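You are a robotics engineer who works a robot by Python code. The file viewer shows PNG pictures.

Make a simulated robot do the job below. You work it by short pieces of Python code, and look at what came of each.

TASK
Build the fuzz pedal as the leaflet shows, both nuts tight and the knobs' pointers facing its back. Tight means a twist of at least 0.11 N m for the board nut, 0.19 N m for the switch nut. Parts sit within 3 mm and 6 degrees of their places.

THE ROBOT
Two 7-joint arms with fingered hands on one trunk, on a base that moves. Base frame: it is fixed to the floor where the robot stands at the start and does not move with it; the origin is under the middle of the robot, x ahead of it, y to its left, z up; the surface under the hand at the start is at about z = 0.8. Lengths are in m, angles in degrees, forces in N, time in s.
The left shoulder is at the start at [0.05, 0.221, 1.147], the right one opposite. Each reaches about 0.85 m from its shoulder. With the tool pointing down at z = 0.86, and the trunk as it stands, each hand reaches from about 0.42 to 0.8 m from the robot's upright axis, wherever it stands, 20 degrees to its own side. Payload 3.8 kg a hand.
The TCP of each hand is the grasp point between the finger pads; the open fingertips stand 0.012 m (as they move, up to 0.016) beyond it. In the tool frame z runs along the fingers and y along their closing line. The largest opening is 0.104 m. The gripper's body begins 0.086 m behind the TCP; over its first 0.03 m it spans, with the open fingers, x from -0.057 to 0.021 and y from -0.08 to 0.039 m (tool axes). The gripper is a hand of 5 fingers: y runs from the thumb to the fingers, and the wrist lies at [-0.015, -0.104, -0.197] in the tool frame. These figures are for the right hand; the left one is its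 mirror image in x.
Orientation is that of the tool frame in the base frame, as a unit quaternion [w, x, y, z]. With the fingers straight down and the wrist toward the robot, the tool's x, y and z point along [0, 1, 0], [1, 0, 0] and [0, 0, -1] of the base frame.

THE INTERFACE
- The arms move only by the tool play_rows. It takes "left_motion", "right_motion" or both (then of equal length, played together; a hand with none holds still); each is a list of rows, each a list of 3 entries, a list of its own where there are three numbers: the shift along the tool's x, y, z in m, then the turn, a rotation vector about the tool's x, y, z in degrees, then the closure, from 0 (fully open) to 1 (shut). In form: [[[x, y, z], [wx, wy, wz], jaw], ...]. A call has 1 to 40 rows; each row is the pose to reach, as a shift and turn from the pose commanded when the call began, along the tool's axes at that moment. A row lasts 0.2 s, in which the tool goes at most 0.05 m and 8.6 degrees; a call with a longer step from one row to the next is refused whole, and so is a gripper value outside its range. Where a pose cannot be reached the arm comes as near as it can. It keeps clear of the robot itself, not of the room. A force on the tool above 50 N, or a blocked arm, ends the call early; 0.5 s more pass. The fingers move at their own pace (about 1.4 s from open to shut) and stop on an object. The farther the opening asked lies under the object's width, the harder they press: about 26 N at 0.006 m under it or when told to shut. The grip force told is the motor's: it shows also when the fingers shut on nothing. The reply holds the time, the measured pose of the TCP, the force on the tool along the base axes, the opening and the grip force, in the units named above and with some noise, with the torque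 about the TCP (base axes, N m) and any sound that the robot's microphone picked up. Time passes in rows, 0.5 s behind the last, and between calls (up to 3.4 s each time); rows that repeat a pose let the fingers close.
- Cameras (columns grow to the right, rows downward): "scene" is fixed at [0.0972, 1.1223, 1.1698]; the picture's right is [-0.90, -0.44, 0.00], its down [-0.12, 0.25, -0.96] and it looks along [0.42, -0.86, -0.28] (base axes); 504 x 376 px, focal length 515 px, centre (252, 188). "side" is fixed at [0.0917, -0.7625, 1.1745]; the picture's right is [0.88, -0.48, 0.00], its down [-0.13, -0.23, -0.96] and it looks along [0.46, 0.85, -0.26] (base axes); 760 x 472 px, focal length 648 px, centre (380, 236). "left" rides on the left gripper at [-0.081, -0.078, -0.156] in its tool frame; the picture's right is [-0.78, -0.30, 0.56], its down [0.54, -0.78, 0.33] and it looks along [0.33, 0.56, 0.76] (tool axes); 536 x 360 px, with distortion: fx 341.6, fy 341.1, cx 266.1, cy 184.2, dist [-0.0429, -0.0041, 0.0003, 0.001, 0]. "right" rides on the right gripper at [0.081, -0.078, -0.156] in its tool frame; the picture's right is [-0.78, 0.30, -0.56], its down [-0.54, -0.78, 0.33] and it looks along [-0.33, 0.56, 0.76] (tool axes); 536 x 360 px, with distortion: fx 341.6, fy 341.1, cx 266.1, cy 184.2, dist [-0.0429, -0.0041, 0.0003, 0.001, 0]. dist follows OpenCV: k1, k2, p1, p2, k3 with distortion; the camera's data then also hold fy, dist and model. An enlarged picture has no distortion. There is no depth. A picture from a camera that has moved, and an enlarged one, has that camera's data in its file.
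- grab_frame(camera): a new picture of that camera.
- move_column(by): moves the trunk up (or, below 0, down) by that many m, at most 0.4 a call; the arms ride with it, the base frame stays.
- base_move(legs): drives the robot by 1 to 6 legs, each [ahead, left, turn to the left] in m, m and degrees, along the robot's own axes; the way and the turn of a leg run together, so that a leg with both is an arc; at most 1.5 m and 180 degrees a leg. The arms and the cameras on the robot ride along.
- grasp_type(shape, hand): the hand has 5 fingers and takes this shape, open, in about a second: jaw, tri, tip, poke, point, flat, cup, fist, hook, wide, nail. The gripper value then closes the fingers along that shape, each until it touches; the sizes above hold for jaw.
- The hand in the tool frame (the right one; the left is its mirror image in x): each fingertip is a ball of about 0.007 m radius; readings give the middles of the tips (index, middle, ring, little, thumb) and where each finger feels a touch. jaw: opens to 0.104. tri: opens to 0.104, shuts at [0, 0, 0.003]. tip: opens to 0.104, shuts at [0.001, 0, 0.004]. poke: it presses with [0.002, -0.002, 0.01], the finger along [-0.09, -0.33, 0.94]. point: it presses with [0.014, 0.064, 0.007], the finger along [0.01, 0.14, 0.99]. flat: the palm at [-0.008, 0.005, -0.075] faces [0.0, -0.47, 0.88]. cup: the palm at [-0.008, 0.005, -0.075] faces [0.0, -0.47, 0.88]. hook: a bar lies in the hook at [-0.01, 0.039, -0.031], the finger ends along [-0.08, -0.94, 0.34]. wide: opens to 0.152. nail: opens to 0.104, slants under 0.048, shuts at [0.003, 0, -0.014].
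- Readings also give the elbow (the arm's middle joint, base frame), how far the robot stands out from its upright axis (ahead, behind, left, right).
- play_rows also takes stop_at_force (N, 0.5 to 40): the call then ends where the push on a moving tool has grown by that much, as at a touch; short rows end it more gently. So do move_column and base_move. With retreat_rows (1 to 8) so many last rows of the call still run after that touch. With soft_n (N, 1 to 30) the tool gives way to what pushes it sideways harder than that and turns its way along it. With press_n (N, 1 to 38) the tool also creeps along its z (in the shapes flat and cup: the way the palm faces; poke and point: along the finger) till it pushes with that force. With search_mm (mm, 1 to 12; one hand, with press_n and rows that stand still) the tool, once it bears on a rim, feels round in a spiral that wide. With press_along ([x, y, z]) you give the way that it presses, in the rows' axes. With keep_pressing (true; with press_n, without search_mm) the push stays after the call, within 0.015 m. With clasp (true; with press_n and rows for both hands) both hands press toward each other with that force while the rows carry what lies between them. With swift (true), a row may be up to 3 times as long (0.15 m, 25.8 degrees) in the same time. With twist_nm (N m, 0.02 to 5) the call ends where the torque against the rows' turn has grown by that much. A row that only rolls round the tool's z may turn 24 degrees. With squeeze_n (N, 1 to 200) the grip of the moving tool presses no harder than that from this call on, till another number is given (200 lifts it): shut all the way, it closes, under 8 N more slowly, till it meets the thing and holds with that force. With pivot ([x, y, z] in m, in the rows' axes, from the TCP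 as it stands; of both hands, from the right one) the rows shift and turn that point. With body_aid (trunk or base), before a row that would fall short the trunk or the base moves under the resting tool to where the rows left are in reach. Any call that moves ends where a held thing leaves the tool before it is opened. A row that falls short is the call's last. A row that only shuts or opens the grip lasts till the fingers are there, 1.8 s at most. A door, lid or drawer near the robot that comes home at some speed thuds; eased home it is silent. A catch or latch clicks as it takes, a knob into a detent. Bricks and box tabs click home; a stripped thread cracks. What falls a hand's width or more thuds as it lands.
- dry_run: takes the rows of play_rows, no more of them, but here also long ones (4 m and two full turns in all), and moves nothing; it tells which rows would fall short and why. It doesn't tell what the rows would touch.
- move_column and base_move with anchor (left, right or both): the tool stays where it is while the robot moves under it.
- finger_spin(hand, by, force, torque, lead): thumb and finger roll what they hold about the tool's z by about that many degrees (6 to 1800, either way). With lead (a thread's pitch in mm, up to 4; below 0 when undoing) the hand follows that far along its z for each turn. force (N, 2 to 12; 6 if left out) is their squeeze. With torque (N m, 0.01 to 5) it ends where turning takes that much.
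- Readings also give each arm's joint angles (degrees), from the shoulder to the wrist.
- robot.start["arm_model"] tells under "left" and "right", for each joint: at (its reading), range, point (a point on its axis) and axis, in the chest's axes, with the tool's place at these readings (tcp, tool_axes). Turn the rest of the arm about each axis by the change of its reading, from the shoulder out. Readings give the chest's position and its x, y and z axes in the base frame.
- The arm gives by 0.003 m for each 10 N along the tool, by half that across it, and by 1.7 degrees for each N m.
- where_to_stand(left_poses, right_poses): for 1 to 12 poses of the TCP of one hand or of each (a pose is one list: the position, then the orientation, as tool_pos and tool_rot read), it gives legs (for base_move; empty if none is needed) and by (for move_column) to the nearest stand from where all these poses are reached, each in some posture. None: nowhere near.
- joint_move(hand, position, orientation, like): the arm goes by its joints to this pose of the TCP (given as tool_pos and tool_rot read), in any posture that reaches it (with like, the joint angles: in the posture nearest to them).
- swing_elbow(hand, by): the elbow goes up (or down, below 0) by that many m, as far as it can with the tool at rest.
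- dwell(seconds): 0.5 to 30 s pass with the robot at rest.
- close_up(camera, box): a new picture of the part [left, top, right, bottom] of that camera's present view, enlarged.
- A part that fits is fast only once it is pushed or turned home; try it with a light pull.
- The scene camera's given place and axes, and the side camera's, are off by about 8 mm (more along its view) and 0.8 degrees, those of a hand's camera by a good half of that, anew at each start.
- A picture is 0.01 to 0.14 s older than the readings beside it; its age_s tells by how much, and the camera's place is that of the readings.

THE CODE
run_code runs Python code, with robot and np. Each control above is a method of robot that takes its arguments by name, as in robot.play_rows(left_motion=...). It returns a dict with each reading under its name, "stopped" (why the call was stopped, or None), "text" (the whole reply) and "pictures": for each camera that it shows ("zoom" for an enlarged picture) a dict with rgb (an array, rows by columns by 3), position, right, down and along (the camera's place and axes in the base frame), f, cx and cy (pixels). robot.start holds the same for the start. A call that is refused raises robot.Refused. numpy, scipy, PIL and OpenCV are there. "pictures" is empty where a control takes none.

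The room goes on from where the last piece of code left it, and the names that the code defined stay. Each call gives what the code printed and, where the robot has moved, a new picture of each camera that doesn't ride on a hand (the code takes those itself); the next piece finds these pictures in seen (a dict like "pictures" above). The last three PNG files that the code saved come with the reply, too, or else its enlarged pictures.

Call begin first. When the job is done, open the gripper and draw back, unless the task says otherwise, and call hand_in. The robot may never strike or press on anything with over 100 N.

Request:
begin()

```text
The code runs in /workdir/runs/start0.
t: 0.0
left_tool_pos: [0.3733, 0.4615, 1.0387]
left_tool_rot: [-0.001, 0.706, 0.708, 0.001]
left_ft_force: [0.5, 0.2, 0.3]
left_ft_torque: [0.02, 0.01, 0.02]
left_opening: 0.1037
left_gripper_force: 0.0
left_shape: jaw
left_fingertips: [[-0.0061, 0.0581, 0.0024], [0.0112, 0.0586, 0.0043], [0.0273, 0.06, 0.0005], [0.0427, 0.0572, -0.0189], [0.0004, -0.0597, 0.0021]]
left_joint angles: [3.6, 54.3, 45.0, 120.9, 66.1, -102.0, 3.6]
left_elbow: [0.0601, 0.4711, 0.9912]
right_tool_pos: [0.5936, 0.0203, 1.0675]
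right_tool_rot: [0.002, 0.707, 0.707, 0.001]
right_ft_force: [-1.2, 0.1, -0.7]
right_ft_torque: [-0.01, 0.04, -0.01]
right_opening: 0.1039
right_gripper_force: 0.1
right_shape: jaw
right_fingertips: [[0.0057, 0.0579, 0.0032], [-0.0116, 0.0586, 0.0044], [-0.0278, 0.059, 0.0001], [-0.0432, 0.0572, -0.0182], [-0.0006, -0.0591, 0.002]]
right_joint angles: [91.1, 10.4, -61.9, 77.3, 44.6, -94.7, 54.0]
right_elbow: [0.3419, -0.2439, 1.1231]
trunk travel left (down, up): [-0.225, 0.231]
robot x, y, heading: [-0.0017, 0.0003, -0.0]
stands out: [0.669, 0.322, 0.535, 0.324]
chest position: [-0.0077, 0.0, 1.1554]
chest axes: [[0.9921, 0.0, -0.1254], [0.0, 1.0, -0.0001], [0.1254, 0.0001, 0.9921]]
at 0 s; pictures: scene, side
```

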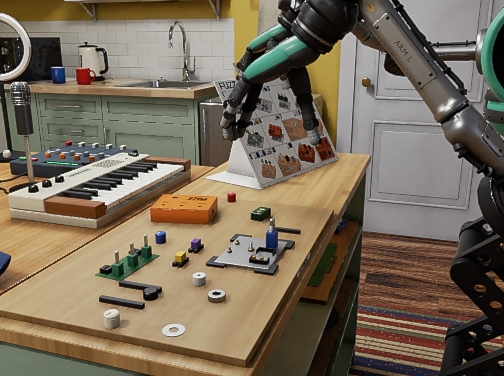

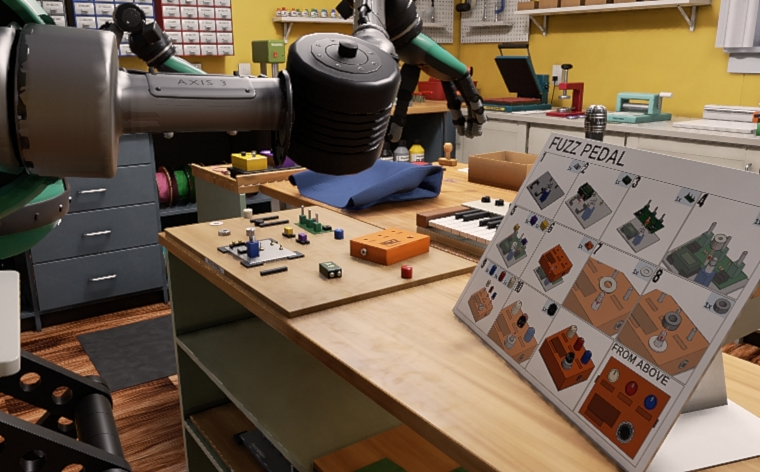

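```python
import numpy as np, cv2
from PIL import Image
print(robot.start.keys())
print(robot.start['arm_model'])
def save(p,name):
    Image.fromarray(p['rgb']).save(name)
r=robot.close_up(camera='side',box=[450,130,760,472]); print(r.keys(), r['text']); p=r['pictures']['zoom']; print({k:v for k,v in p.items() if k!='rgb'},p['rgb'].shape); save(p,'a.png')
r=robot.close_up(camera='side',box=[190,180,450,310]); save(r['pictures']['zoom'],'b.png')
r=robot.close_up(camera='scene',box=[70,180,330,360]); save(r['pictures']['zoom'],'c.png')
```

```text
dict_keys(['stopped', 'text', 't', 'left_tool_pos', 'left_tool_rot', 'left_ft_force', 'left_ft_torque', 'left_opening', 'left_gripper_force', 'left_shape', 'left_fingertips', 'left_joint angles', 'left_elbow', 'right_tool_pos', 'right_tool_rot', 'right_ft_force', 'right_ft_torque', 'right_opening', 'right_gripper_force', 'right_shape', 'right_fingertips', 'right_joint angles', 'right_elbow', 'trunk travel left (down, up)', 'robot x, y, heading', 'stands out', 'chest position', 'chest axes', 'pictures', 'arm_model'])
{'left': {'at': [3.63, 54.25, 45.0, 120.87, 66.08, -102.03, 3.63], 'range': [[-66.0, 170.0], [-23.0, 147.0], [-147.0, 147.0], [2.0, 144.0], [-164.0, 164.0], [-115.0, 115.0], [-172.0, 172.0]], 'point': [[0.0582, 0.1519, -0.0014], [0.0582, 0.221, -0.0014], [0.0607, 0.2921, -0.0526], [0.0864, 0.4702, -0.1539], [0.1571, 0.4906, -0.0734], [0.2839, 0.4768, 0.1096], [0.3216, 0.477, 0.0695]], 'axis': [[0.0, -1.0, -0.0001], [0.9989, 0.0, 0.0477], [-0.0278, -0.8117, 0.5834], [0.7336, -0.413, -0.5396], [-0.5685, 0.062, -0.8203], [-0.0428, -0.998, -0.0457], [-0.6851, -0.0039, 0.7285]], 'slides': [False, False, False, False, False, False, False], 'tcp': [0.4092, 0.4626, -0.0752], 'tool_axes': [[-0.0032, 1.0, 0.0024], [0.9941, 0.003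, 0.1087], [0.1087, 0.0027, -0.9941]]}, 'right': {'at': [91.12, 10.38, -61.89, 77.32, 44.6, -94.72, 54.04], 'range': [[-66.0, 170.0], [-23.0, 147.0], [-147.0, 147.0], [2.0, 144.0], [-164.0, 164.0], [-115.0, 115.0], [-172.0, 172.0]], 'point': [[0.0582, -0.1522, -0.0015], [0.0582, -0.2212, -0.0015], [0.1444, -0.237, -0.0012], [0.3501, -0.2482, 0.0136], [0.4162, -0.1744, 0.0591], [0.4985, 0.0056, 0.1619], [0.5364, 0.0055, 0.122]], 'axis': [[0.0, -1.0, -0.0001], [0.004, 0.0001, -1.0], [0.9836, -0.1802, 0.0039], [-0.0884, -0.4636, 0.8816], [0.3691, 0.8068, 0.4613], [0.5866, -0.5873, 0.5577], [0.688, -0.0019, -0.7257]], 'slides': [False, False, False, False, False, False, False], 'tcp': [0.6246, 0.0202, -0.0223], 'tool_axes': [[0.0013, 1.0, -0.0014], [0.9936, -0.0011, 0.1127], [0.1127, -0.0015, -0.9936]]}}
dict_keys(['stopped', 'text', '1.38 times; it has an f, cx and cy of its own', 'pictures']) 1.38 times; it has an f, cx and cy of its own
{'position': array([ 0.0917, -0.7625,  1.1745]), 'right': array([ 0.8767, -0.481 ,  0.    ]), 'down': array([-0.1273, -0.232 , -0.9643]), 'along': array([ 0.4638,  0.8455, -0.2647]), 'f': 894.9, 'cx': 235.6, 'cy': 146.3, 'age_s': 0.076} (472, 760, 3)
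at 0 s; pictures: a.png, b.png, c.png
```

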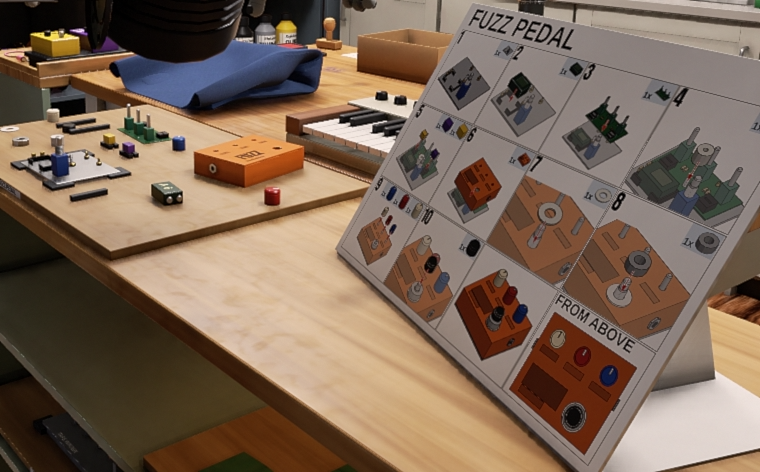

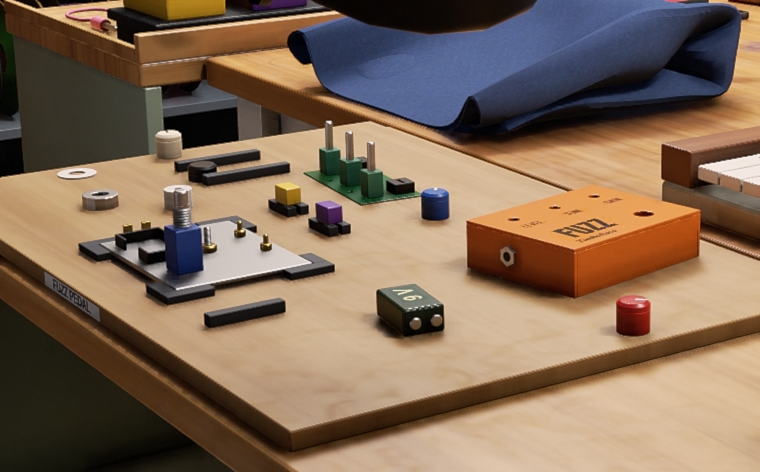

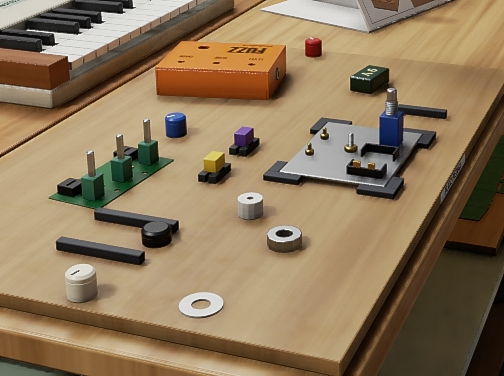

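```python
def zoom(cam,box,name=None):
    r=robot.close_up(camera=cam,box=[int(b) for b in box]); p=r['pictures']['zoom']
    if name: save(p,name)
    return p
zoom('side',[515,150,645,235],'a.png')
zoom('side',[605,175,760,300],'b.png')
zoom('side',[490,200,620,300],'c.png');
```

```text
at 0 s; pictures: a.png, b.png, c.png
```

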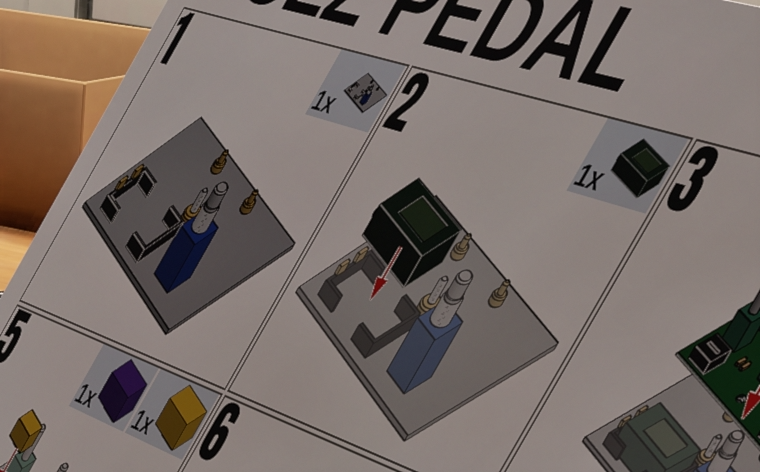

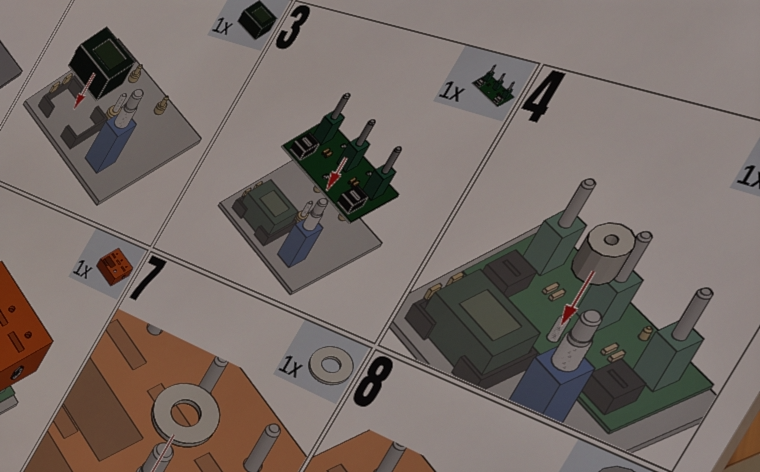

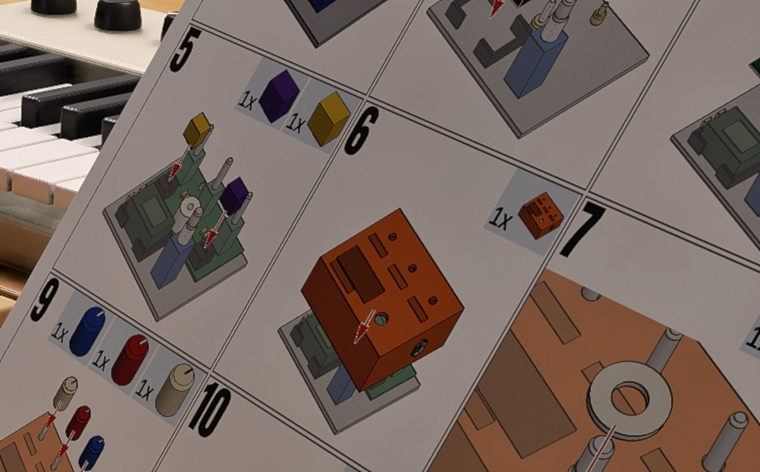

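```python
zoom('side',[555,235,735,375],'a.png')
zoom('side',[455,255,605,385],'b.png')
zoom('side',[530,315,700,465],'c.png');
```

```text
at 0 s; pictures: a.png, b.png, c.png
```

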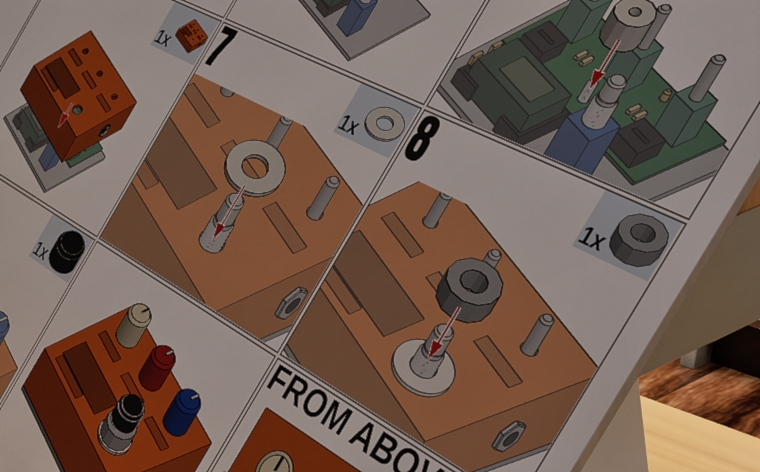

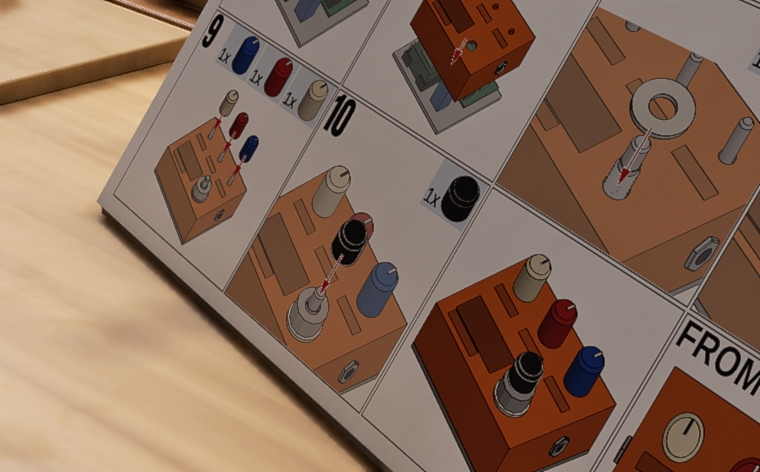

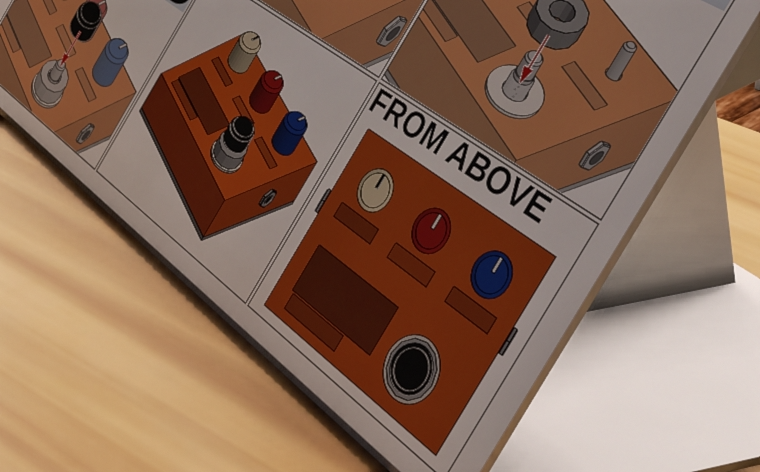

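```python
r=robot.grab_frame(camera='right'); print(r['text']); pr=r['pictures']['right']; save(pr,'a.png'); print({k:v for k,v in pr.items() if k!='rgb'})
r=robot.grab_frame(camera='left'); pl=r['pictures']['left']; save(pl,'b.png')
zoom('scene',[195,215,300,290],'c.png');
```

```text
taken
{'position': array([0.5151, 0.1031, 1.2244]), 'right': array([ 0.2926, -0.7766,  0.5579]), 'down': array([-0.7768, -0.5333, -0.335 ]), 'along': array([ 0.5577, -0.3354, -0.7593]), 'f': 341.6, 'cx': 266.1, 'cy': 184.2, 'fy': 341.1, 'dist': array([-0.0429, -0.0041,  0.0003,  0.001 ,  0.    ]), 'model': 'radial', 'age_s': 0.106}
at 0 s; pictures: a.png, b.png, c.png
```

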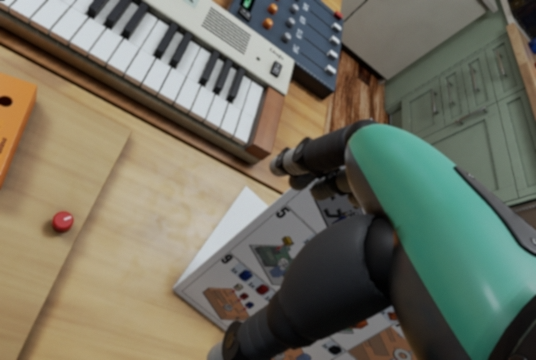

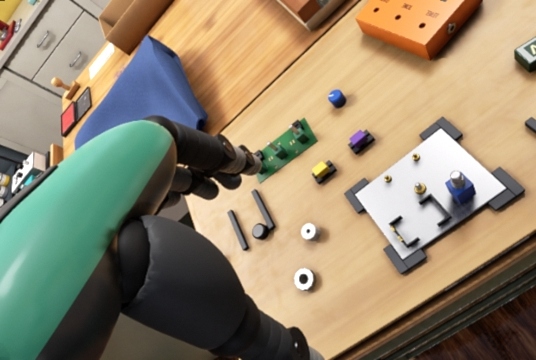

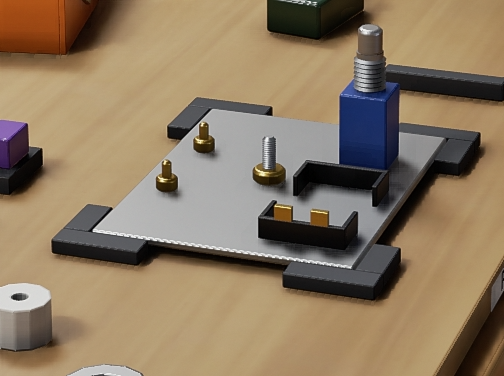

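```python
from scipy.spatial.transform import Rotation as Rot
def q2R(q): return Rot.from_quat([q[1],q[2],q[3],q[0]]).as_matrix()
def R2q(R):
    q=Rot.from_matrix(R).as_quat(); return [q[3],q[0],q[1],q[2]]
def ray(p,u,v):
    if 'dist' in p and p.get('dist') is not None:
        K=np.array([[p['f'],0,p['cx']],[0,p.get('fy',p['f']),p['cy']],[0,0,1]])
        x,y=cv2.undistortPoints(np.array([[[u,v]]],float),K,np.array(p['dist']))[0,0]
    else:
        x=(u-p['cx'])/p['f']; y=(v-p['cy'])/p.get('fy',p['f'])
    d=x*np.array(p['right'])+y*np.array(p['down'])+np.array(p['along'])
    return np.array(p['position']),d/np.linalg.norm(d)
def onz(p,u,v,z):
    o,d=ray(p,u,v); return o+d*(z-o[2])/d[2]
def proj(p,X):
    X=np.array(X,float)-p['position']; c=np.array([X@p['right'],X@p['down'],X@p['along']])
    x,y=c[0]/c[2],c[1]/c[2]
    if p.get('dist') is not None:
        k1,k2,p1,p2,k3=p['dist']; r2=x*x+y*y; s=1+k1*r2+k2*r2*r2
        x,y=x*s+2*p1*x*y+p2*(r2+2*x*x), y*s+p1*(r2+2*y*y)+2*p2*x*y
    return np.array([p['f']*x+p['cx'],p.get('fy',p['f'])*y+p['cy']])
def tri(obs):
    A=np.zeros((3,3));b=np.zeros(3)
    rs=[ray(*o) for o in obs]
    for o,d in rs:
        M=np.eye(3)-np.outer(d,d);A+=M;b+=M@o
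    X=np.linalg.solve(A,b)
    return X,[round(float(np.linalg.norm(np.cross(X-o,d))),4) for o,d in rs]
np.set_printoptions(precision=4,suppress=True,linewidth=160)
sc=robot.start['pictures']['scene']; sd=robot.start['pictures']['side']
z1=zoom('left',[340,110,536,280],'a.png')
z2=zoom('left',[220,80,400,200],'b.png')
z3=zoom('left',[210,180,360,300],'c.png')
print(tri([(pl,457,177),(sc,271.5,220),(sd,253,231)]))
print(tri([(pl,304,278),(sc,216.5,294),(sd,224,248)]))
print(tri([(pl,337,97),(sc,160.5,234),(sd,339,231)]))
```

```text
(array([0.4318, 0.3483, 0.8665]), [0.0102, 0.0046, 0.0072])
(array([0.433 , 0.5441, 0.8021]), [0.0089, 0.0125, 0.0128])
(array([0.6307, 0.4024, 0.8258]), [0.0093, 0.0036, 0.0084])
at 0 s; pictures: a.png, b.png, c.png
```

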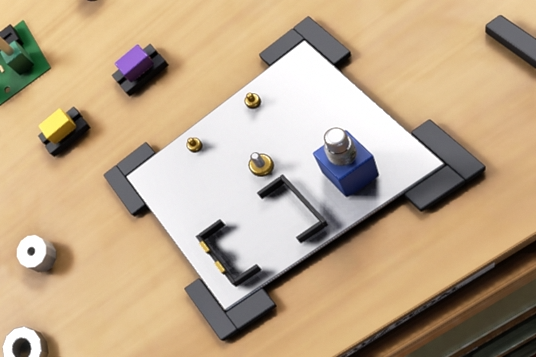

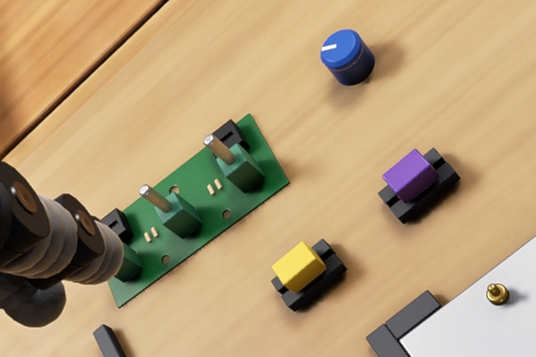

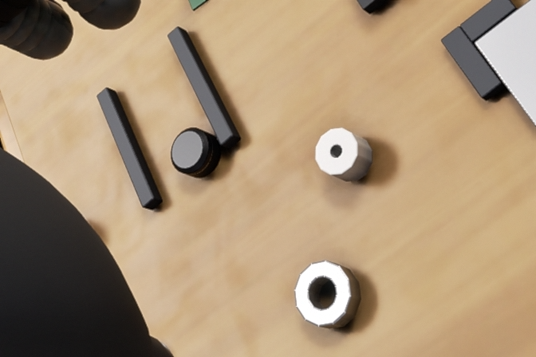

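```python
import time
S={'last':robot.start}
def upd(r):
    if 'left_tool_pos' in r: S['last']=r
    return r
def pose(h):
    r=S['last']; return np.array(r[h+'_tool_pos'],float), q2R(r[h+'_tool_rot'])
R0=np.array([[0,1,0],[1,0,0],[0,0,-1]],float)  # columns = tool axes in base
def Rz(a): return Rot.from_euler('z',a,degrees=True).as_matrix()
def Rx(a): return Rot.from_euler('x',a,degrees=True).as_matrix()
def Ry(a): return Rot.from_euler('y',a,degrees=True).as_matrix()
def Rd(yaw): return Rz(yaw)@R0
for sh in ['tri','tip','nail']:
    r=upd(robot.grasp_type(shape=sh,hand='left')); print(sh,r['left_fingertips'],r['left_opening'])
print(r['text'])
r=robot.grab_frame(camera='left'); save(r['pictures']['left'],'a.png')
```

```text
tri [[-0.0088, 0.058, 0.0039], [0.009, 0.0592, 0.0042], [0.0249, -0.0086, -0.0499], [0.0363, -0.0093, -0.0548], [0.0004, -0.0597, 0.0021]] 0.1022
tip [[0.0001, 0.0566, 0.0029], [0.0086, -0.0033, -0.0439], [0.0252, -0.008, -0.0538], [0.036, -0.0087, -0.061], [0.0004, -0.0597, 0.0021]] 0.1021
nail [[0.0001, 0.0566, 0.0029], [0.0089, -0.0031, -0.0466], [0.0256, -0.0075, -0.0538], [0.0361, -0.0076, -0.0612], [-0.0001, -0.0603, 0.0025]] 0.1018
t: 2.7
left_tool_pos: [0.3729, 0.462, 1.0382]
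left_tool_rot: [-0.001, 0.706, 0.708, 0.002]
left_ft_force: [0.1, 0.0, 1.4]
left_ft_torque: [0.01, 0.03, 0.02]
left_opening: 0.1018
left_gripper_force: 0.1
left_shape: nail
left_fingertips: [[0.0001, 0.0566, 0.0029], [0.0089, -0.0031, -0.0466], [0.0256, -0.0075, -0.0538], [0.0361, -0.0076, -0.0612], [-0.0001, -0.0603, 0.0025]]
left_joint angles: [3.4, 54.1, 45.2, 120.9, 66.0, -102.0, 3.5]
left_elbow: [0.0601, 0.4711, 0.9912]
right_tool_pos: [0.5929, 0.0192, 1.0658]
right_tool_rot: [0.003, 0.707, 0.707, 0.001]
right_ft_force: [0.1, -0.1, 0.5]
right_ft_torque: [0.02, 0.01, 0.0]
right_opening: 0.1039
right_gripper_force: 0.0
right_shape: jaw
right_fingertips: [[0.0057, 0.0579, 0.0032], [-0.0116, 0.0586, 0.0044], [-0.0278, 0.059, 0.0001], [-0.0432, 0.0572, -0.0182], [-0.0006, -0.0591, 0.002]]
right_joint angles: [91.0, 10.6, -61.9, 77.6, 44.5, -94.7, 54.1]
right_elbow: [0.341, -0.2488, 1.1237]
trunk travel left (down, up): [-0.225, 0.231]
robot x, y, heading: [-0.0017, 0.0003, -0.0]
stands out: [0.669, 0.322, 0.534, 0.325]
chest position: [-0.0078, 0.0, 1.1554]
chest axes: [[0.9921, 0.0, -0.1254], [0.0, 1.0, -0.0001], [0.1254, 0.0001, 0.9921]]
at 3 s; pictures: scene, side, a.png
```

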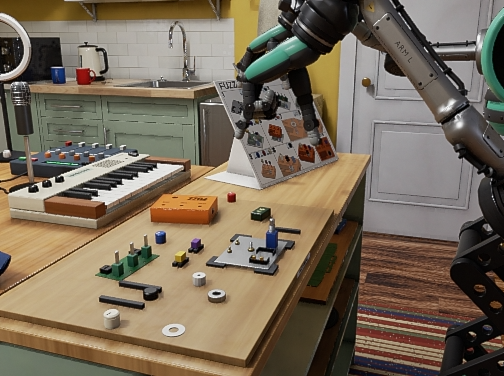

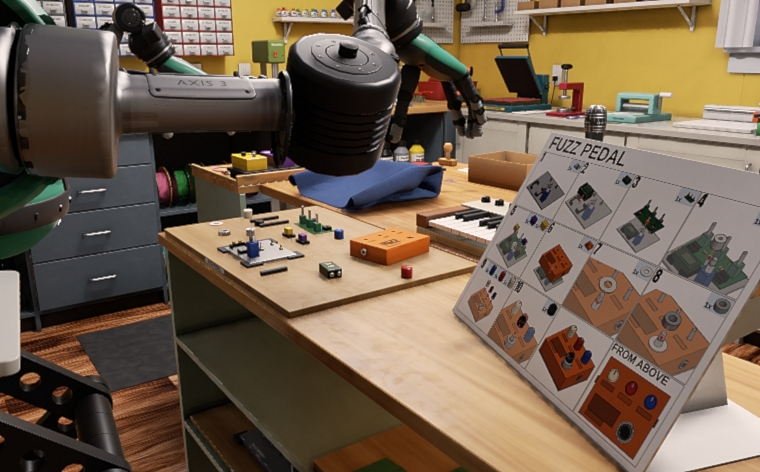

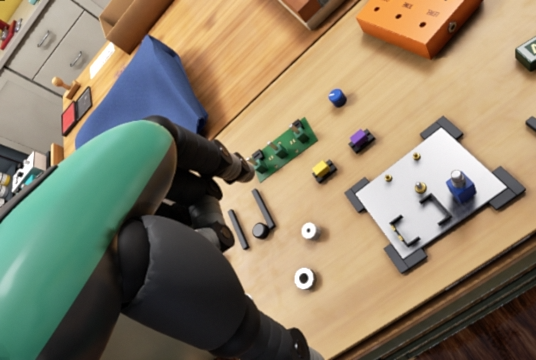

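```python
P=[];Q=[];F=[]
for i in range(12):
    r=upd(robot.dwell(seconds=0.5)); P.append(r['left_tool_pos']); Q.append(Rot.from_matrix(q2R(r['left_tool_rot'])@R0.T).as_rotvec(degrees=True)); F.append(r['left_ft_force'])
P=np.array(P);Q=np.array(Q);F=np.array(F)
print(P.mean(0),P.std(0),Q.mean(0),Q.std(0),F.mean(0),F.std(0))
print(r['left_tool_pos'],r['left_tool_rot'],r['t'])
for i in range(5):
    p=robot.grab_frame(camera='left')['pictures']['left']; print(p['position'],p['right'],p['along'])
for i in range(3):
    p=zoom('left',[200,100,300,200]); print(p['position'],p['right'],p['along'],p['f'],p['cx'],p['cy'])
```

```text
[0.3729 0.462  1.0382] [0. 0. 0.] [ 0.2431 -0.081   0.1621] [0. 0. 0.] [-0.1083  0.0833  0.0417] [0.4232 0.5684 0.4554]
[0.3729, 0.462, 1.0382] [-0.001, 0.706, 0.708, 0.002] 8.8
[0.2958 0.3818 1.1927] [-0.2926 -0.7762 -0.5585] [ 0.5534  0.3388 -0.7608]
[0.2958 0.3818 1.1927] [-0.2926 -0.7762 -0.5585] [ 0.5534  0.3388 -0.7608]
[0.2958 0.3818 1.1927] [-0.2926 -0.7762 -0.5585] [ 0.5534  0.3388 -0.7608]
[0.2958 0.3818 1.1927] [-0.2926 -0.7762 -0.5585] [ 0.5534  0.3388 -0.7608]
[0.2958 0.3818 1.1927] [-0.2926 -0.7762 -0.5585] [ 0.5534  0.3388 -0.7608]
[0.2958 0.3818 1.1927] [-0.2926 -0.7762 -0.5585] [ 0.5534  0.3388 -0.7608] 1213.3 325.5 301.0
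[0.2958 0.3818 1.1927] [-0.2926 -0.7762 -0.5585] [ 0.5534  0.3388 -0.7608] 1213.3 325.5 301.0
[0.2958 0.3818 1.1927] [-0.2926 -0.7762 -0.5585] [ 0.5534  0.3388 -0.7608] 1213.3 325.5 301.0
at 9 s; pictures: scene, side, 039_zoom.png, 040_zoom.png, 041_zoom.png
```

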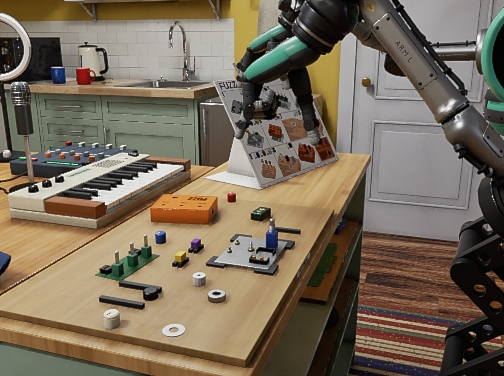

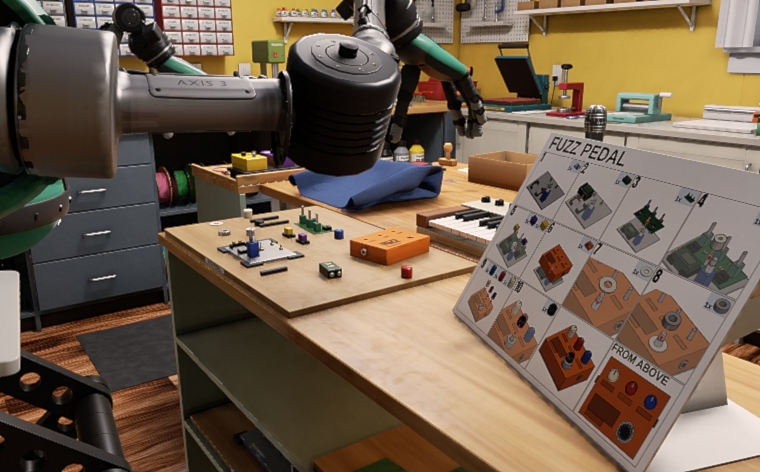

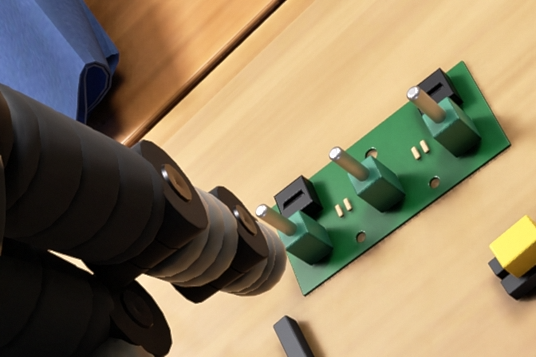

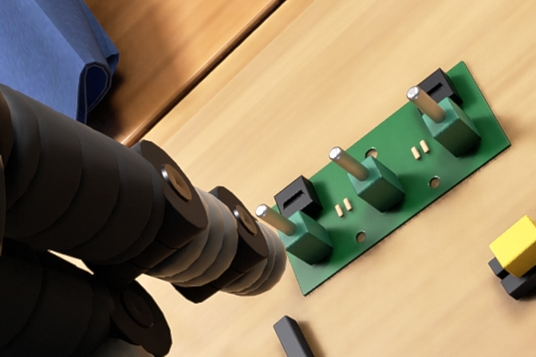

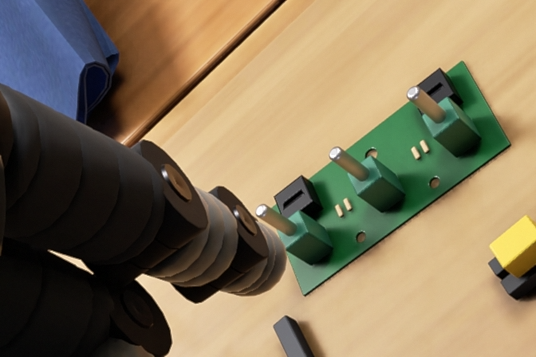

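```python
JAW={'left':0.0,'right':0.0}
def mkrows(h,pos=None,R=None,jaw=None,step=0.03,astep=7.0,nmin=1,base=None):
    p0,Rc=pose(h) if base is None else base
    pos=p0 if pos is None else np.array(pos,float)
    R=Rc if R is None else R
    d=Rc.T@(pos-p0); w=Rot.from_matrix(Rc.T@R).as_rotvec(degrees=True)
    n=max(nmin,int(np.ceil(np.linalg.norm(d)/step)),int(np.ceil(np.linalg.norm(w)/astep)))
    j=JAW[h] if jaw is None else jaw
    return [[list(map(float,d*(i+1)/n)),list(map(float,w*(i+1)/n)),float(j)] for i in range(n)]
def dry(h,pos,R,**k):
    rows=mkrows(h,pos,R,step=0.05,astep=8.5)
    return robot.dry_run(**{h+'_motion':rows})
for pos in [(0.46,0.38,0.87),(0.63,0.5,0.85),(0.66,0.2,0.85)]:
    for yaw in [-120,-90,-45,0,45,90,120]:
        r=dry('left',pos,Rd(yaw)); print(pos,yaw,r['text'][:260].replace('\n',' | '))
```

```text
(0.46, 0.38, 0.87) -120 every row is in reach | left fingertips at the last pose, as now bent (base frame): [[0.433, 0.332, 0.866], [0.471, 0.379, 0.916], [0.487, 0.375, 0.923], [0.497, 0.37, 0.929], [0.491, 0.433, 0.866]]
(0.46, 0.38, 0.87) -90 every row is in reach | left fingertips at the last pose, as now bent (base frame): [[0.462, 0.324, 0.866], [0.471, 0.384, 0.916], [0.487, 0.388, 0.923], [0.498, 0.389, 0.929], [0.461, 0.441, 0.867]]
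(0.46, 0.38, 0.87) -45 every row is in reach | left fingertips at the last pose, as now bent (base frame): [[0.502, 0.341, 0.865], [0.466, 0.39, 0.916], [0.474, 0.404, 0.924], [0.482, 0.412, 0.929], [0.419, 0.423, 0.867]]
(0.46, 0.38, 0.87) 0 every row is in reach | left fingertips at the last pose, as now bent (base frame): [[0.518, 0.381, 0.865], [0.459, 0.39, 0.916], [0.455, 0.406, 0.924], [0.454, 0.417, 0.93], [0.401, 0.381, 0.867]]
(0.46, 0.38, 0.87) 45 every row is in reach | left fingertips at the last pose, as now bent (base frame): [[0.502, 0.421, 0.865], [0.453, 0.385, 0.916], [0.439, 0.394, 0.924], [0.431, 0.401, 0.93], [0.419, 0.339, 0.867]]
(0.46, 0.38, 0.87) 90 every row is in reach | left fingertips at the last pose, as now bent (base frame): [[0.461, 0.438, 0.866], [0.453, 0.378, 0.916], [0.437, 0.374, 0.924], [0.426, 0.373, 0.93], [0.462, 0.321, 0.867]]
(0.46, 0.38, 0.87) 120 every row is in reach | left fingertips at the last pose, as now bent (base frame): [[0.433, 0.43, 0.866], [0.455, 0.374, 0.916], [0.444, 0.362, 0.924], [0.435, 0.356, 0.93], [0.492, 0.329, 0.866]]
(0.63, 0.5, 0.85) -120 left hand would fall short: row 11, 12, 13, 14, 15 (row 11: the arm is stretched; short by 0.019 m and 7.0 degrees; no clear posture reaches the last pose from here; it does with the base 0.141 m ahead and 0.141 to the left; with body_aid the robot looks for a
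(0.63, 0.5, 0.85) -90 left hand would fall short: row 9, 10, 11 (row 9: the arm is stretched; short by 0.02 m and 5.0 degrees; no clear posture reaches the last pose from here; it does with the base 0.071 m ahead and 0.071 to the left and the trunk moved by -0.15; with body_aid the
(0.63, 0.5, 0.85) -45 left hand would fall short: row 7 (row 7: the arm is stretched; short by 0.017 m and 2.0 degrees; the last pose is in reach with the trunk moved by -0.05 m; with body_aid the robot looks for a place from which the rows are in reach) | left fingertips at the last
(0.63, 0.5, 0.85) 0 every row is in reach | left fingertips at the last pose, as now bent (base frame): [[0.688, 0.501, 0.845], [0.628, 0.51, 0.895], [0.624, 0.526, 0.903], [0.623, 0.537, 0.909], [0.571, 0.501, 0.846]]
(0.63, 0.5, 0.85) 45 every row is in reach | left fingertips at the last pose, as now bent (base frame): [[0.671, 0.542, 0.845], [0.623, 0.506, 0.895], [0.609, 0.514, 0.903], [0.6, 0.521, 0.909], [0.589, 0.459, 0.846]]
(0.63, 0.5, 0.85) 90 every row is in reach | left fingertips at the last pose, as now bent (base frame): [[0.631, 0.558, 0.845], [0.622, 0.498, 0.895], [0.606, 0.494, 0.903], [0.596, 0.493, 0.909], [0.631, 0.441, 0.846]]
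(0.63, 0.5, 0.85) 120 left hand would fall short: row 15 (row 15: the arm is stretched; short by 0.021 m and 8.0 degrees; the last pose is in reach with the trunk moved by -0.1 m; with body_aid the robot looks for a place from which the rows are in reach) | left fingertips at the las
(0.66, 0.2, 0.85) -120 left hand would fall short: row 13, 14, 15 (row 13: the arm is stretched; short by 0.005 m and 1.0 degrees; the last pose is in reach with the trunk moved by -0.15 m; with body_aid the robot looks for a place from which the rows are in reach) | left fingertips a
(0.66, 0.2, 0.85) -90 left hand would fall short: row 11 (row 11: the arm is stretched; short by 0.019 m and 4.0 degrees; the last pose is in reach with the trunk moved by -0.15 m; with body_aid the robot looks for a place from which the rows are in reach) | left fingertips at the la
(0.66, 0.2, 0.85) -45 every row is in reach | left fingertips at the last pose, as now bent (base frame): [[0.702, 0.161, 0.845], [0.666, 0.21, 0.895], [0.675, 0.224, 0.903], [0.682, 0.232, 0.909], [0.619, 0.244, 0.846]]
(0.66, 0.2, 0.85) 0 every row is in reach | left fingertips at the last pose, as now bent (base frame): [[0.719, 0.201, 0.845], [0.659, 0.21, 0.895], [0.655, 0.226, 0.903], [0.654, 0.237, 0.909], [0.602, 0.201, 0.846]]
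(0.66, 0.2, 0.85) 45 every row is in reach | left fingertips at the last pose, as now bent (base frame): [[0.702, 0.242, 0.845], [0.653, 0.206, 0.895], [0.639, 0.214, 0.903], [0.631, 0.221, 0.909], [0.619, 0.159, 0.846]]
(0.66, 0.2, 0.85) 90 every row is in reach | left fingertips at the last pose, as now bent (base frame): [[0.662, 0.258, 0.845], [0.653, 0.198, 0.895], [0.637, 0.194, 0.903], [0.626, 0.193, 0.909], [0.662, 0.141, 0.846]]
(0.66, 0.2, 0.85) 120 left hand would fall short: row 14, 15 (row 14: the arm is stretched; short by 0.009 m and 2.0 degrees; the last pose is in reach with the trunk moved by -0.1 m; with body_aid the robot looks for a place from which the rows are in reach) | left fingertips at the
at 9 s; pictures: scene, side
```

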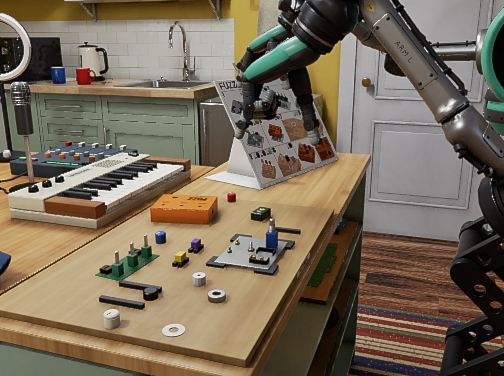

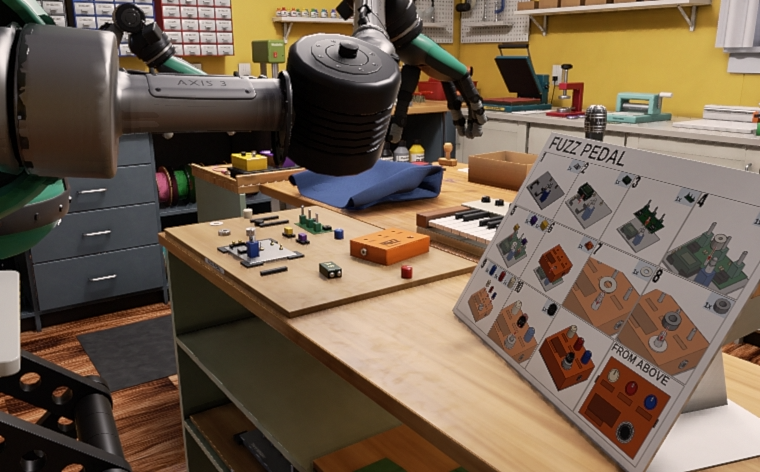

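```python
print('leaflet BL',tri([(sd,454,314),(sc,261,189)]))
print('leaflet TL',tri([(sd,551,133),(sc,214,82)]))
print('leaflet BR',onz(sc,339,160,0.785),onz(sd,625,480,0.785))
print('board corner near right',tri([(sd,289,317),(sc,335,211)]))
print('board near left',tri([(sd,163,229),(sc,246,361)]))
for n,(u,v) in dict(washer=(173,330),cream=(112,319),red=(231,198),batt=(261,216),shell=(184,212),cap=(151,295),pcb=(127,267)).items(): print(n,onz(sc,u,v,0.805))
```

```text
leaflet BL (array([ 0.6275, -0.0163,  0.8008]), [0.0015, 0.0015])
leaflet TL (array([ 0.7735, -0.0416,  1.064 ]), [0.0041, 0.0041])
leaflet BR [ 0.5601 -0.4764  0.785 ] [ 0.5554 -0.4047  0.785 ]
board corner near right (array([0.402 , 0.0835, 0.8054]), [0.0008, 0.0008])
board near left (array([0.3315, 0.6634, 0.8132]), [0.0035, 0.0035])
washer [0.4478 0.6372 0.805 ]
cream [0.5373 0.6506 0.805 ]
red [0.6509 0.0998 0.805 ]
batt [0.533  0.1845 0.805 ]
shell [0.6947 0.2342 0.805 ]
cap [0.5309 0.5725 0.805 ]
pcb [0.6252 0.5112 0.805 ]
at 9 s; pictures: none, as the robot has not moved
```

```python
zoom('side',[490,205,545,270],'a.png')
zoom('side',[612,190,672,260],'b.png')
zoom('side',[660,205,760,300],'c.png');
```

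```text
at 9 s; pictures: a.png, b.png, c.png
```

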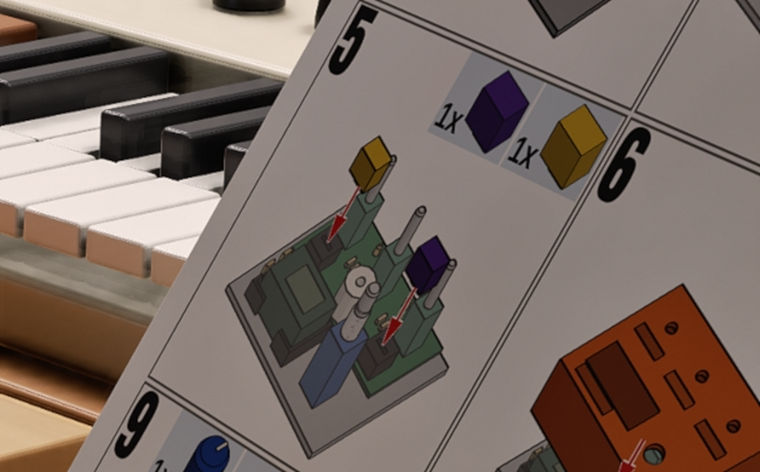

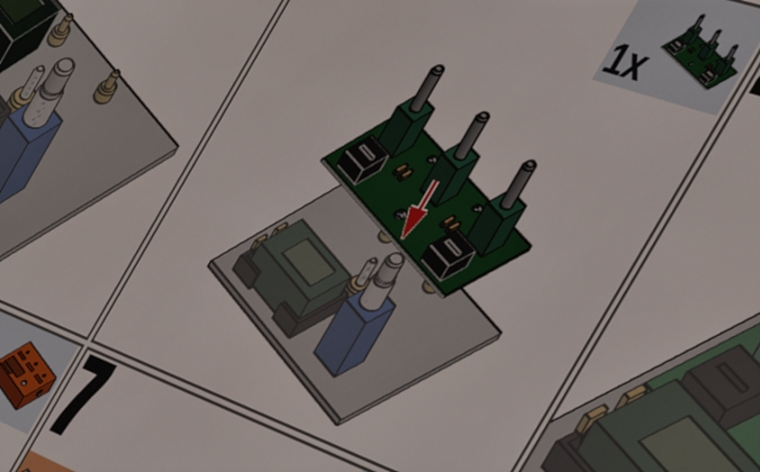

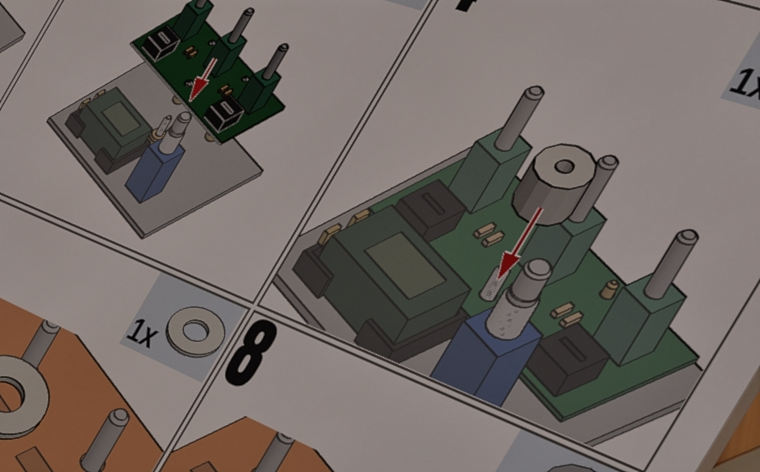

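```python
def brief(r,h='left'):
    R=q2R(r[h+'_tool_rot']); e=Rot.from_matrix(R@R0.T).as_euler('xyz',degrees=True)
    s=f"t={r['t']} pos={r[h+'_tool_pos']} rpy={np.round(e,1)} F={r[h+'_ft_force']} T={r[h+'_ft_torque']} open={r[h+'_opening']} grip={r[h+'_gripper_force']} stop={r['stopped']}"
    known=('t:','left_tool','right_tool','left_ft','right_ft','left_opening','right_opening','left_gripper','right_gripper','left_shape','right_shape','left_fingertips','right_fingertips','left_joint','right_joint','left_elbow','right_elbow','trunk travel','robot x','stands out','chest ')
    ex=[l for l in r['text'].split('\n') if l.strip() and not l.startswith(known)]
    return s+(' || '+' | '.join(ex) if ex else '')
def play(h,rows,verbose=True,**k):
    r=upd(robot.play_rows(**{h+'_motion':rows},**k)); JAW[h]=rows[-1][2]
    if verbose: print(brief(r,h))
    return r
def goto(h,pos=None,R=None,jaw=None,step=0.03,astep=7.0,hold=0,verbose=True,**k):
    rows=mkrows(h,pos,R,jaw,step,astep); rows+= [rows[-1]]*hold
    assert len(rows)<=40,len(rows)
    return play(h,rows,verbose,**k)
print(dry('right',(0.42,-0.12,1.16),Rd(0))['text'])
r=goto('right',(0.42,-0.12,1.16),Rd(0))
print(r['right_elbow'],r['right_joint angles'],r['stands out'])
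```

```text
every row is in reach
right fingertips at the last pose, as now bent (base frame): [[0.48, -0.113, 1.158], [0.481, -0.13, 1.157], [0.481, -0.147, 1.161], [0.479, -0.162, 1.18], [0.363, -0.119, 1.159]]
t=11.2 pos=[0.4191, -0.1185, 1.1612] rpy=[ 0.1  0.2 -0.2] F=[-0.6, 0.8, 0.6] T=[0.02, 0.09, 0.01] open=0.104 grip=0.0 stop=None || right joints allow a turn about the tool's z of: [130.0, -170.0]
[0.2564, -0.4204, 1.2092] [111.4, 48.4, -67.1, 120.5, 80.0, -102.4, 68.2] [0.496, 0.322, 0.533, 0.491]
at 11 s; pictures: scene, side
```

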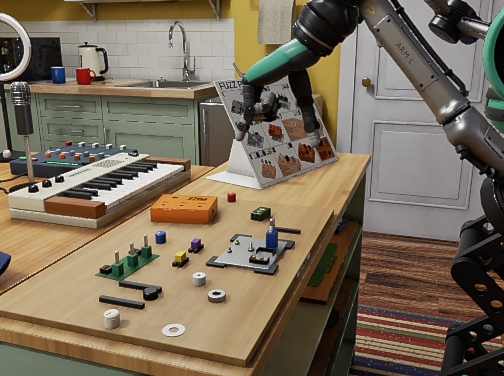

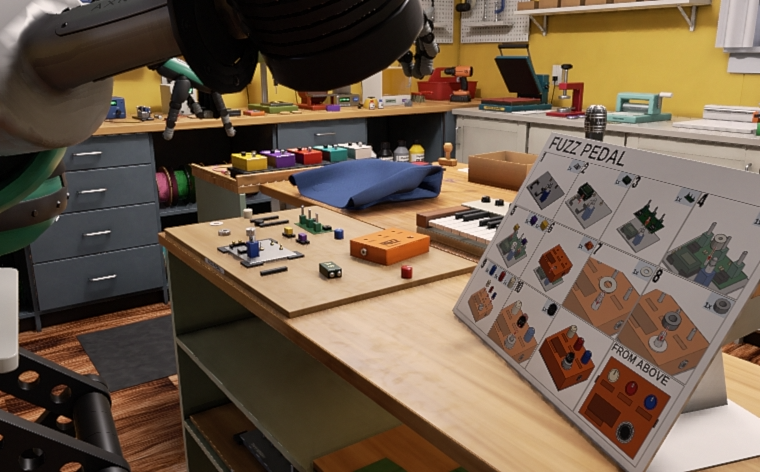

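```python
r=goto('left',(0.40,0.43,1.08),Rd(0))
r=upd(robot.move_column(by=-0.08)); print(brief(r)); print(brief(r,'right')); print(r['stands out'],r['chest position'])
for pos in [(0.46,0.38,0.87),(0.63,0.5,0.85),(0.66,0.2,0.85)]:
    for yaw in [-120,-90,-45,90,120]:
        r=dry('left',pos,Rd(yaw)); print(pos,yaw,r['text'][:130].replace('\n',' | '))
```

```text
t=12.9 pos=[0.4024, 0.4304, 1.0813] rpy=[ 0.2 -0.1  0.3] F=[-0.3, -0.1, 0.2] T=[-0.01, 0.0, 0.0] open=0.1018 grip=0.0 stop=None || left joints allow a turn about the tool's z of: [170.0, -170.0]
t=14.5 pos=[0.4005, 0.4283, 1.002] rpy=[-0.1  0.4  0.3] F=[-0.3, 0.3, 0.0] T=[0.01, 0.0, -0.01] open=0.1018 grip=0.1 stop=None
t=14.5 pos=[0.4187, -0.119, 1.0833] rpy=[ 0.2  0.3 -0.3] F=[-0.2, 0.3, -0.5] T=[0.03, 0.0, 0.01] open=0.104 grip=0.0 stop=None
[0.495, 0.322, 0.555, 0.48] [0.0214, -0.0003, 1.0775]
(0.46, 0.38, 0.87) -120 every row is in reach | left fingertips at the last pose, as now bent (base frame): [[0.433, 0.332, 0.865], [0.47, 0.38, 0.915], [0.
(0.46, 0.38, 0.87) -90 every row is in reach | left fingertips at the last pose, as now bent (base frame): [[0.461, 0.325, 0.865], [0.47, 0.384, 0.915], [0
(0.46, 0.38, 0.87) -45 every row is in reach | left fingertips at the last pose, as now bent (base frame): [[0.501, 0.341, 0.865], [0.465, 0.39, 0.915], [0
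(0.46, 0.38, 0.87) 90 every row is in reach | left fingertips at the last pose, as now bent (base frame): [[0.462, 0.439, 0.865], [0.452, 0.378, 0.915], [
(0.46, 0.38, 0.87) 120 every row is in reach | left fingertips at the last pose, as now bent (base frame): [[0.433, 0.431, 0.865], [0.455, 0.374, 0.915], [
(0.63, 0.5, 0.85) -120 left hand would fall short: row 12, 13, 14, 15 (row 12: joint 6 at its end (1 is at the shoulder); short by 0.019 m and 8.0 degree
(0.63, 0.5, 0.85) -90 left hand would fall short: row 10, 11 (row 10: the arm is stretched; short by 0.025 m and 8.0 degrees; no clear posture reaches t
(0.63, 0.5, 0.85) -45 every row is in reach | left fingertips at the last pose, as now bent (base frame): [[0.672, 0.46, 0.846], [0.636, 0.509, 0.896], [0
(0.63, 0.5, 0.85) 90 every row is in reach | left fingertips at the last pose, as now bent (base frame): [[0.632, 0.558, 0.846], [0.623, 0.498, 0.896], [
(0.63, 0.5, 0.85) 120 every row is in reach | left fingertips at the last pose, as now bent (base frame): [[0.604, 0.55, 0.846], [0.625, 0.494, 0.896], [0
(0.66, 0.2, 0.85) -120 left hand would fall short: row 15 (row 15: the arm is stretched; short by 0.027 m and 8.0 degrees; the last pose is in reach with
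(0.66, 0.2, 0.85) -90 every row is in reach | left fingertips at the last pose, as now bent (base frame): [[0.66, 0.144, 0.846], [0.669, 0.204, 0.896], [0
(0.66, 0.2, 0.85) -45 every row is in reach | left fingertips at the last pose, as now bent (base frame): [[0.701, 0.16, 0.846], [0.665, 0.209, 0.896], [0
(0.66, 0.2, 0.85) 90 every row is in reach | left fingertips at the last pose, as now bent (base frame): [[0.661, 0.258, 0.846], [0.651, 0.198, 0.896], [
(0.66, 0.2, 0.85) 120 left hand would fall short: row 15 (row 15: the arm is stretched; short by 0.008 m and 3.0 degrees; the last pose is in reach with
at 14 s; pictures: scene, side
```

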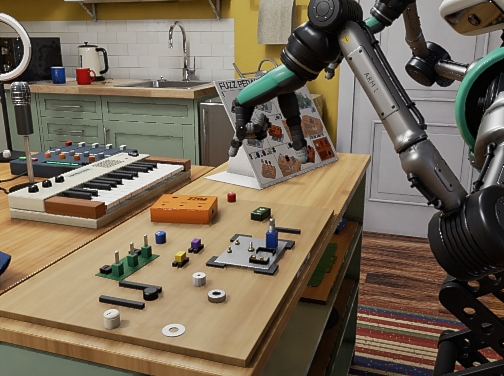

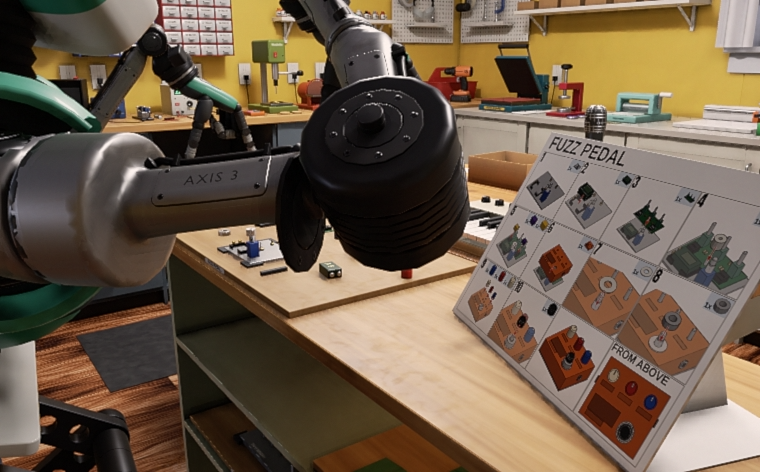

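```python
print(S['last']['left_elbow'],S['last']['right_elbow'])
r=upd(robot.swing_elbow(hand='left',by=0.12)); print(brief(r),r['left_elbow'],r['left_joint angles'])
r=upd(robot.swing_elbow(hand='right',by=0.12)); print(brief(r,'right'),r['right_elbow'],r['right_joint angles'])
```

```text
[0.1072, 0.4835, 0.9416] [0.3031, -0.4071, 1.0931]
t=16.9 pos=[0.4045, 0.4294, 1.0004] rpy=[0.2 0.2 0.2] F=[0.4, 0.0, 0.3] T=[0.02, 0.03, 0.02] open=0.1017 grip=0.1 stop=None [0.0246, 0.5102, 1.0551] [-60.3, 73.6, 100.0, 123.0, 89.4, -79.2, 17.3]
t=18.6 pos=[0.4207, -0.1193, 1.0816] rpy=[ 0.   0.  -0.3] F=[-0.3, -0.5, 0.2] T=[0.0, 0.03, 0.02] open=0.104 grip=0.1 stop=None [0.2151, -0.4331, 1.2106] [153.4, 52.1, -100.6, 124.4, 96.8, -85.6, 71.4]
at 19 s; pictures: scene, side
```

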